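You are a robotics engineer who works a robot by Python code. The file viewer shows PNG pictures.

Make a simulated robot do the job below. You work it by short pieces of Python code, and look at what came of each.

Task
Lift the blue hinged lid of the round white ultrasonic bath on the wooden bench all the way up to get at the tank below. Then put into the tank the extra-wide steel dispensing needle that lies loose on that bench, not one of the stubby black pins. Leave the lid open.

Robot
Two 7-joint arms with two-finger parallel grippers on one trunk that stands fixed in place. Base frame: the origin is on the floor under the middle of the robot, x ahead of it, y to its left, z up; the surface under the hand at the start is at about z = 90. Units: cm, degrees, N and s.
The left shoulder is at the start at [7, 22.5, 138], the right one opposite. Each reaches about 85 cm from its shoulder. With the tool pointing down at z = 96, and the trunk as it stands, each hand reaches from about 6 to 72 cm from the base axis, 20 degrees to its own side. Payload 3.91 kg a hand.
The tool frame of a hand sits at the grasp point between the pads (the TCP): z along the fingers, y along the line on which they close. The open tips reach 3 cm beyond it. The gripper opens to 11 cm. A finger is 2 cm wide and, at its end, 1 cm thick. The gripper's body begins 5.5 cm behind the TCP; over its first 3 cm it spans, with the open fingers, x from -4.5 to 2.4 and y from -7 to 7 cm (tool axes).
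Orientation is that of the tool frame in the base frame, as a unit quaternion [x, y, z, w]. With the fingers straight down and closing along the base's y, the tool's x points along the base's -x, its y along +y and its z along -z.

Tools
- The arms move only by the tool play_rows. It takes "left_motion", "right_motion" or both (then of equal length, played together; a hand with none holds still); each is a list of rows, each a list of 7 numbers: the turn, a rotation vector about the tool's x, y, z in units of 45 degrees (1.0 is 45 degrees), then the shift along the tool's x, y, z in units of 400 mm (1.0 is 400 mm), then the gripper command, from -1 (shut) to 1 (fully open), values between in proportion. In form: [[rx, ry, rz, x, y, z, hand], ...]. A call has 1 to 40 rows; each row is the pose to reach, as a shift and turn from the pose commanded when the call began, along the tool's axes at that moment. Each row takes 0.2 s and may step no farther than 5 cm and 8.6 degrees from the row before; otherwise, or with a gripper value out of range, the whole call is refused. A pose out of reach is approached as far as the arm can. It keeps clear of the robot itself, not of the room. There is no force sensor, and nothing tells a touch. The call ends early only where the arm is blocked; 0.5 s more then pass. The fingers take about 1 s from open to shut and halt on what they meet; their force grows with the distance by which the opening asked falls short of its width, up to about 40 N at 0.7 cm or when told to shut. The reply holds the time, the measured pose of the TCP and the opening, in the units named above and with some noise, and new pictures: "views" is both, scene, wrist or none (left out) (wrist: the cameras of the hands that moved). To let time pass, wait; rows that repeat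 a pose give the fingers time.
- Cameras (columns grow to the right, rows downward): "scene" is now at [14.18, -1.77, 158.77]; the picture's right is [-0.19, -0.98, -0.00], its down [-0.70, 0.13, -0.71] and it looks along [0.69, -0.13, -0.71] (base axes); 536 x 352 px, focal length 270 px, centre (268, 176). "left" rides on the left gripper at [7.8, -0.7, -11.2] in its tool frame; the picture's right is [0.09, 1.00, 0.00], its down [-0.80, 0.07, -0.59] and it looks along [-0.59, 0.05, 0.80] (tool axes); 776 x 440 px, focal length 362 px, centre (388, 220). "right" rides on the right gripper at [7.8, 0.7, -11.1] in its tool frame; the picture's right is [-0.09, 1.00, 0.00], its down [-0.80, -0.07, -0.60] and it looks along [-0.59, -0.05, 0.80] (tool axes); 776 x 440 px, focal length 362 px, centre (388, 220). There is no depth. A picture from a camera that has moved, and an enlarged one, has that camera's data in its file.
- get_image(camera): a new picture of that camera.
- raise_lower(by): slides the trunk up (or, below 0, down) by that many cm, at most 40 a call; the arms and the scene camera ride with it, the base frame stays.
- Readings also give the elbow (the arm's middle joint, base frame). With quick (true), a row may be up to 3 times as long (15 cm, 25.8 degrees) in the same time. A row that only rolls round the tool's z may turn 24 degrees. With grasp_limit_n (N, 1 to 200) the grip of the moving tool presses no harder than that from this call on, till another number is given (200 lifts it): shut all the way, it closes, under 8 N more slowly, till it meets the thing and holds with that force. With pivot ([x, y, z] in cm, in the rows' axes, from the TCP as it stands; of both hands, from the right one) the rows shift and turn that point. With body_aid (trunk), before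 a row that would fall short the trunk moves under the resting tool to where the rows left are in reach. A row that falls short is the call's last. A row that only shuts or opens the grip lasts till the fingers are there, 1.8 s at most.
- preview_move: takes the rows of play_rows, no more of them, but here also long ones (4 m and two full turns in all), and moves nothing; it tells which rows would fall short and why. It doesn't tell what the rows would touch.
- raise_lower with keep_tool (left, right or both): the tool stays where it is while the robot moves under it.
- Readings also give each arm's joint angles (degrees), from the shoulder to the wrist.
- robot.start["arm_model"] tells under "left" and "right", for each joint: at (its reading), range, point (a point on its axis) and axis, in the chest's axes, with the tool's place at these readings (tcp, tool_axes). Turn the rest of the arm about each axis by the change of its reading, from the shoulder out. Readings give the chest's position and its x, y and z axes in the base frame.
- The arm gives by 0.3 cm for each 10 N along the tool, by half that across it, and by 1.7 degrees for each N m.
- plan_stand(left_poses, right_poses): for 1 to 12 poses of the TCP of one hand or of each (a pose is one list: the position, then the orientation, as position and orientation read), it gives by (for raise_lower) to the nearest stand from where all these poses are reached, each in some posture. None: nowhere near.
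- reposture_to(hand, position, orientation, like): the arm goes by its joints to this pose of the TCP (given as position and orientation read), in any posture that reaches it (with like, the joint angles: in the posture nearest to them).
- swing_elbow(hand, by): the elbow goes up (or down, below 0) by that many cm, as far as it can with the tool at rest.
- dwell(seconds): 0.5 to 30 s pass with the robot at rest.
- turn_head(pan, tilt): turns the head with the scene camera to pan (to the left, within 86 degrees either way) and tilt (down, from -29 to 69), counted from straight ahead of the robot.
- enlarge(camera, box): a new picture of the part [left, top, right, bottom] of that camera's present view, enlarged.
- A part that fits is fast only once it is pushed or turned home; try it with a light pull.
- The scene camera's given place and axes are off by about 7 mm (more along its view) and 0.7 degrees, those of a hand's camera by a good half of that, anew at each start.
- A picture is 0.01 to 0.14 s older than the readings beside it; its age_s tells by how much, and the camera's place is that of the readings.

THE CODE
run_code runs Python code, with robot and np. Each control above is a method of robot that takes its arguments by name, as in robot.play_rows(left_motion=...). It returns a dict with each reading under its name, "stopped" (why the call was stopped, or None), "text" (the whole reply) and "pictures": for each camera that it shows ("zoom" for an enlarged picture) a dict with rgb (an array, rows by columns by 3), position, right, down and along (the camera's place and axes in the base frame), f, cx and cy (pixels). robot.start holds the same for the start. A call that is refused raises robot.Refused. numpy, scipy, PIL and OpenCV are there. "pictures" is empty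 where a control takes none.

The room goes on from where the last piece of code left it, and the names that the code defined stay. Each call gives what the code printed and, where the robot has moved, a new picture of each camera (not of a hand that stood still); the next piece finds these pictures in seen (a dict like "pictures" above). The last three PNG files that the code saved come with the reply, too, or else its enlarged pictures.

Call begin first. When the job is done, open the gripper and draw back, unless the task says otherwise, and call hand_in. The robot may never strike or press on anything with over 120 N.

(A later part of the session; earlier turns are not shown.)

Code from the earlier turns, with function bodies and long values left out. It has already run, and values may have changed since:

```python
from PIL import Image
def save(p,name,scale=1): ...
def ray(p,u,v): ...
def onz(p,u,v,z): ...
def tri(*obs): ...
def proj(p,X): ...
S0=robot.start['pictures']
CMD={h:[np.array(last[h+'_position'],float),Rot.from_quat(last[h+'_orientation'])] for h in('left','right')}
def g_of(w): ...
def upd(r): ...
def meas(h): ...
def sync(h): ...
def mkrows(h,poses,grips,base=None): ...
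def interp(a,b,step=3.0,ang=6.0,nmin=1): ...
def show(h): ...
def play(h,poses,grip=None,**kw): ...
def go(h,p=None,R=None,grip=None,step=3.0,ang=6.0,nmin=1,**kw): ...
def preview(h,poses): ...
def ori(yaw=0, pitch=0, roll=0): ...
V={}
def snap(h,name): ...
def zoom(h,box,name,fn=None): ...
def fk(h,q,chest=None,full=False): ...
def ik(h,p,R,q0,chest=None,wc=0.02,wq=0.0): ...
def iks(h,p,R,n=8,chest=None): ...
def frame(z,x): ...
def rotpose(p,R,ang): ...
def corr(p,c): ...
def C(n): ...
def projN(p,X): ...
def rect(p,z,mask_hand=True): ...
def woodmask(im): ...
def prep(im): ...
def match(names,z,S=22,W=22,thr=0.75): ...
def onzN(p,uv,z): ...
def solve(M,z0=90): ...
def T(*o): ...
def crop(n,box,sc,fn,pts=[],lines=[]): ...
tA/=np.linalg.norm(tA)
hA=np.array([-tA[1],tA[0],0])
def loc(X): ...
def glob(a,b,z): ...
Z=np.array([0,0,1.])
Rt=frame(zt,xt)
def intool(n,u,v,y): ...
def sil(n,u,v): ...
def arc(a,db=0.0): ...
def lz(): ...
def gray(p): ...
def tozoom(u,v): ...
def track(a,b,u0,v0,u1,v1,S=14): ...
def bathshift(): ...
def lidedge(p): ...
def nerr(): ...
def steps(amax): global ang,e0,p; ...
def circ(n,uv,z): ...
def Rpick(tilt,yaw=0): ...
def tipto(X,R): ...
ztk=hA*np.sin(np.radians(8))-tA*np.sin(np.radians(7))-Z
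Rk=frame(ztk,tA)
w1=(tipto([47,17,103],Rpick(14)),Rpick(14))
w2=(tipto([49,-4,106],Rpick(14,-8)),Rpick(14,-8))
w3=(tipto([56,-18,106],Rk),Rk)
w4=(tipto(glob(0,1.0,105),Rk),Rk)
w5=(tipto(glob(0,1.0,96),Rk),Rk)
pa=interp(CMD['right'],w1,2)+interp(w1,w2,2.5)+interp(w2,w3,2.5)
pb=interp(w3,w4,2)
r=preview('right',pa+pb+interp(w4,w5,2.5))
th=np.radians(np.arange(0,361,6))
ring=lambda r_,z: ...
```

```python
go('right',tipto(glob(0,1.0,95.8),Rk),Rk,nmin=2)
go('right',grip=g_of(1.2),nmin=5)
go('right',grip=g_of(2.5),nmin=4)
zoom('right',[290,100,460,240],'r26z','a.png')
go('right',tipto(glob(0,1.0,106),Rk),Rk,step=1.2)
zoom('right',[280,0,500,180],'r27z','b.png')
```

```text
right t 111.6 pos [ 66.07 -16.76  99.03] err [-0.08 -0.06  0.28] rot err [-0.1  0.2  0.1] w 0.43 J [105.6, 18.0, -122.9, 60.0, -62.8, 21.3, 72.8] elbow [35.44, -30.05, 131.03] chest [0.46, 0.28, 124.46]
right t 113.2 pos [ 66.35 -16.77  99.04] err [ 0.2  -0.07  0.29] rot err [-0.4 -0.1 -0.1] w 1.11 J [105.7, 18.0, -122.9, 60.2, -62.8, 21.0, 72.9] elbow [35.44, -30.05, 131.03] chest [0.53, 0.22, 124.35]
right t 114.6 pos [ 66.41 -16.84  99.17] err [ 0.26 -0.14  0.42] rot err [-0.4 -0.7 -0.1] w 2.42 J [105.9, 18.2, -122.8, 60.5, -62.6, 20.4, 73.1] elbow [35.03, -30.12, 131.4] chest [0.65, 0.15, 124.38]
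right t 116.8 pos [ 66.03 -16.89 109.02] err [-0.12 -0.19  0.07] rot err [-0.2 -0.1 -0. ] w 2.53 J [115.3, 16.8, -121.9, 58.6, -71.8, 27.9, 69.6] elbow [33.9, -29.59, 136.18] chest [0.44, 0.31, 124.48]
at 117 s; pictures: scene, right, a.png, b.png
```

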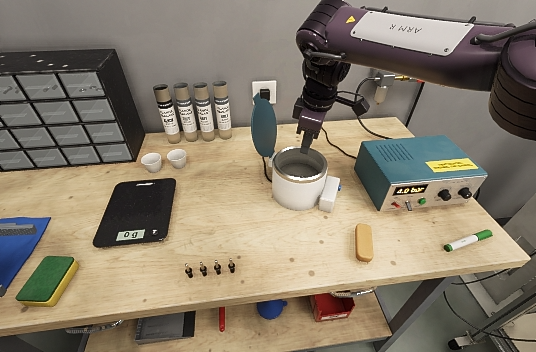

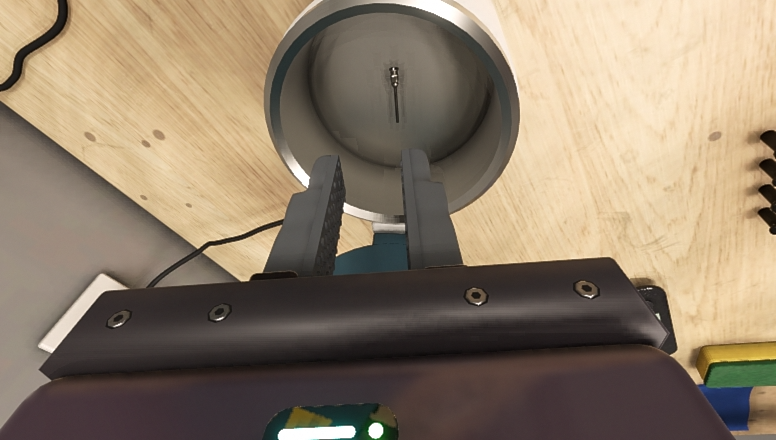

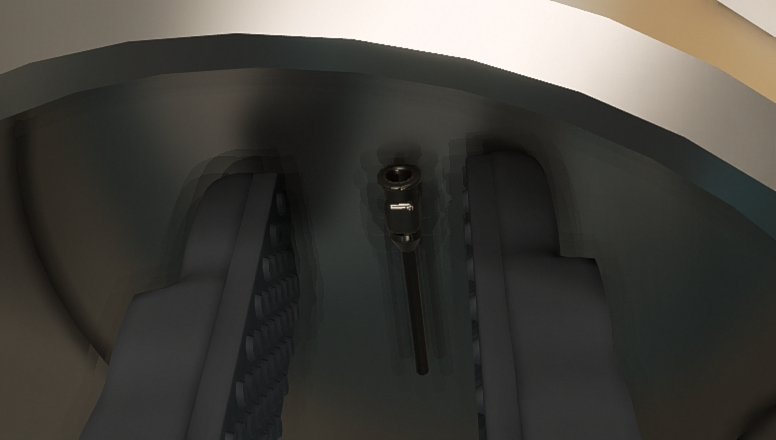

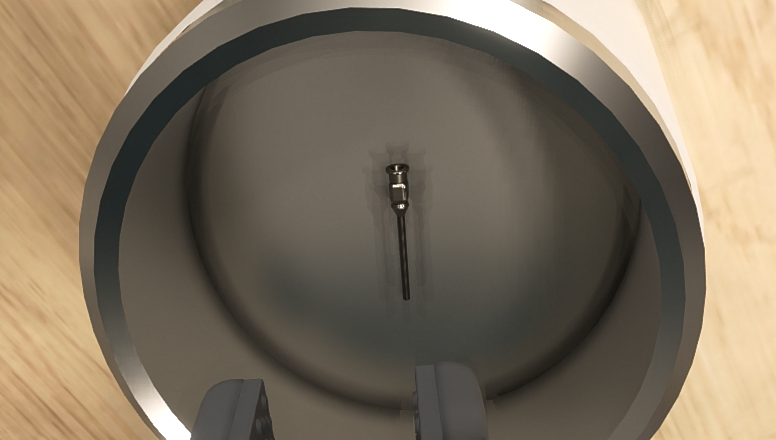

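```python
go('right',CMD['right'][0]+[-3,-3,6],step=2)
Pe=(np.array([50,-27,120.]),frame([0.6,0.1,-0.75],[0,-1,0]))
r=preview('right',interp(CMD['right'],Pe))
if 'every row' in r['text']: go('right',*Pe,grip=1,step=2.5)
go('left',CMD['left'][0]+[-2,0,10],step=2.5)
r=upd(robot.raise_lower(by=13.5))
for h in CMD: sync(h)
upd(robot.dwell(seconds=3))
r=upd(robot.turn_head(pan=-10.7,tilt=44.9));V['s28']=r['pictures']['scene']
a=np.array(S0['scene']['rgb']).astype(np.uint8);b=np.array(V['s28']['rgb']).astype(np.uint8)
Image.fromarray(np.vstack([a,b])).resize((1072,1408),Image.LANCZOS).save('a.png')
zoom('scene',[225,115,345,235],'s28z','b.png')
crop('s28z',(0,0,536,352),2,'c.png',pts=[rotpose(glob(a_,8.76,101.55),Rt,105)[0] for a_ in(-1.55,1.52)]+ring(6.2,101))
```

```text
right t 118.1 pos [ 63.17 -19.95 114.99] err [ 0.02 -0.25  0.04] rot err [-0.2 -0.1 -0. ] w 2.53 J [124.1, 23.2, -121.8, 66.3, -77.0, 30.2, 67.9] elbow [30.84, -32.54, 139.29] chest [0.4, 0.28, 124.43]
every row is in reach
right t 119.9 pos [ 49.84 -27.03 119.86] err [-0.16 -0.03 -0.14] rot err [-0.4 -0.2 -0.2] w 10.99 J [146.9, 70.4, -118.7, 123.7, -72.5, 2.0, 51.5] elbow [14.17, -50.28, 133.78] chest [0.27, 0.02, 124.47]
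left t 122.1 pos [ 42.86  42.19 113.82] err [-0.14  0.19 -0.18] rot err [-0.2  0.1 -0.1] w 11.0 J [7.3, 97.8, -32.0, 82.9, 29.9, 93.0, -84.3] elbow [8.15, 52.16, 127.87] chest [0.29, 0.08, 124.31]
at 128 s; pictures: scene, right, left, a.png, b.png, c.png
```

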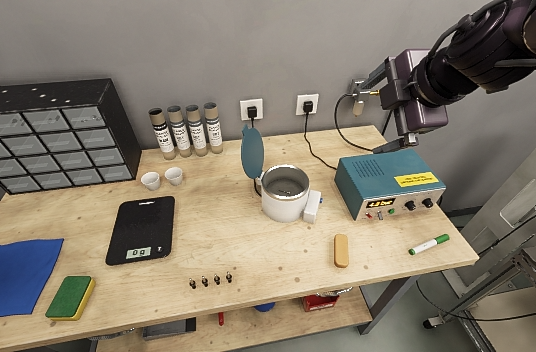

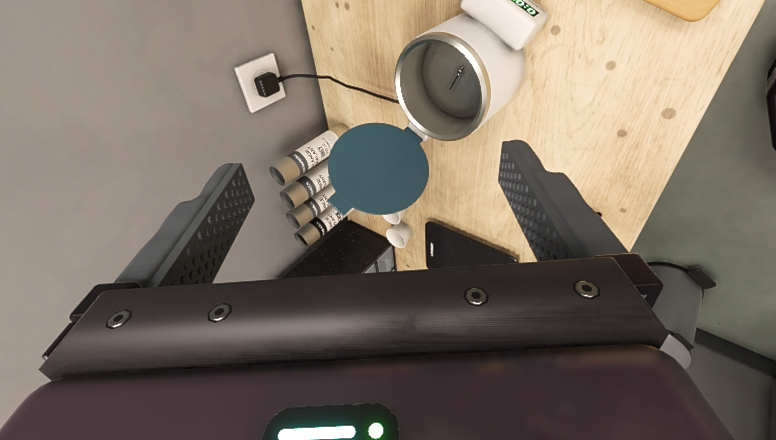

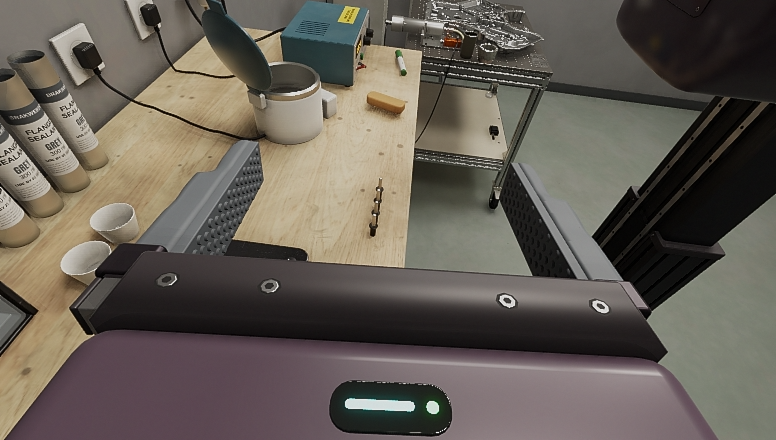

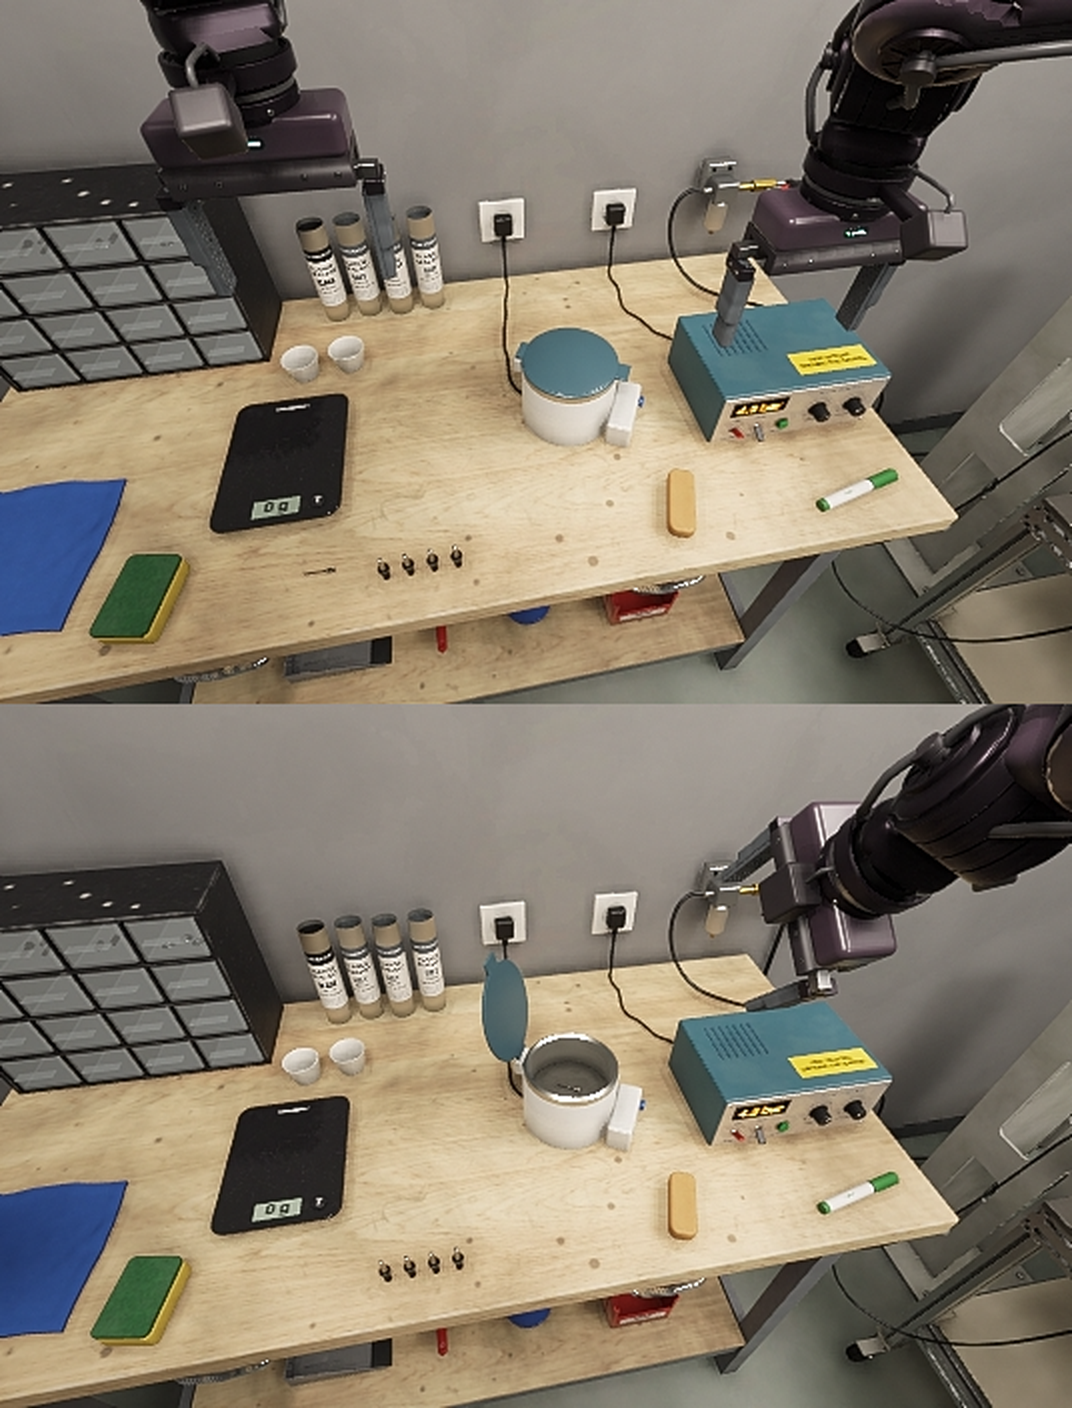

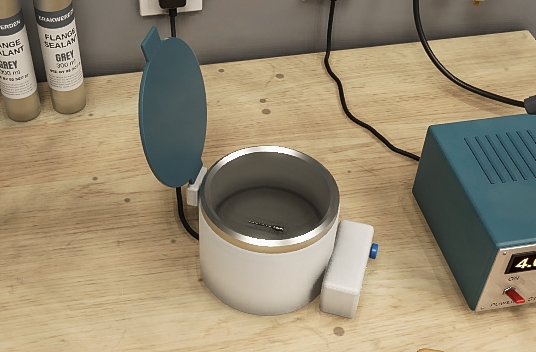

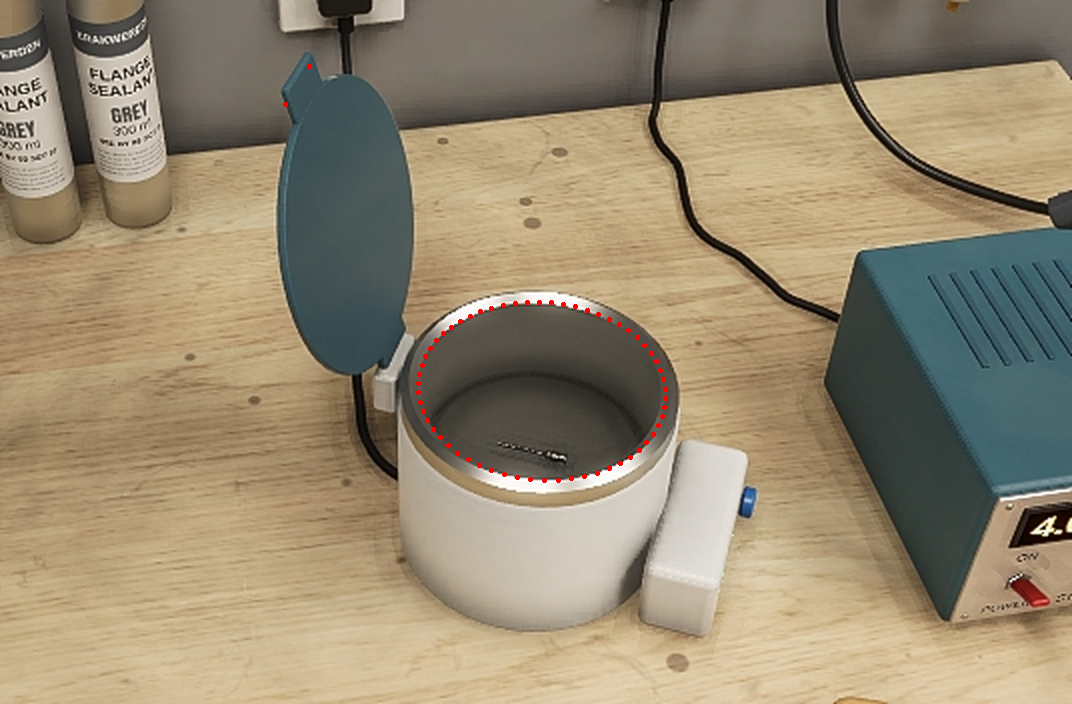

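Request:
hand_in()

```text
Handed in.
```

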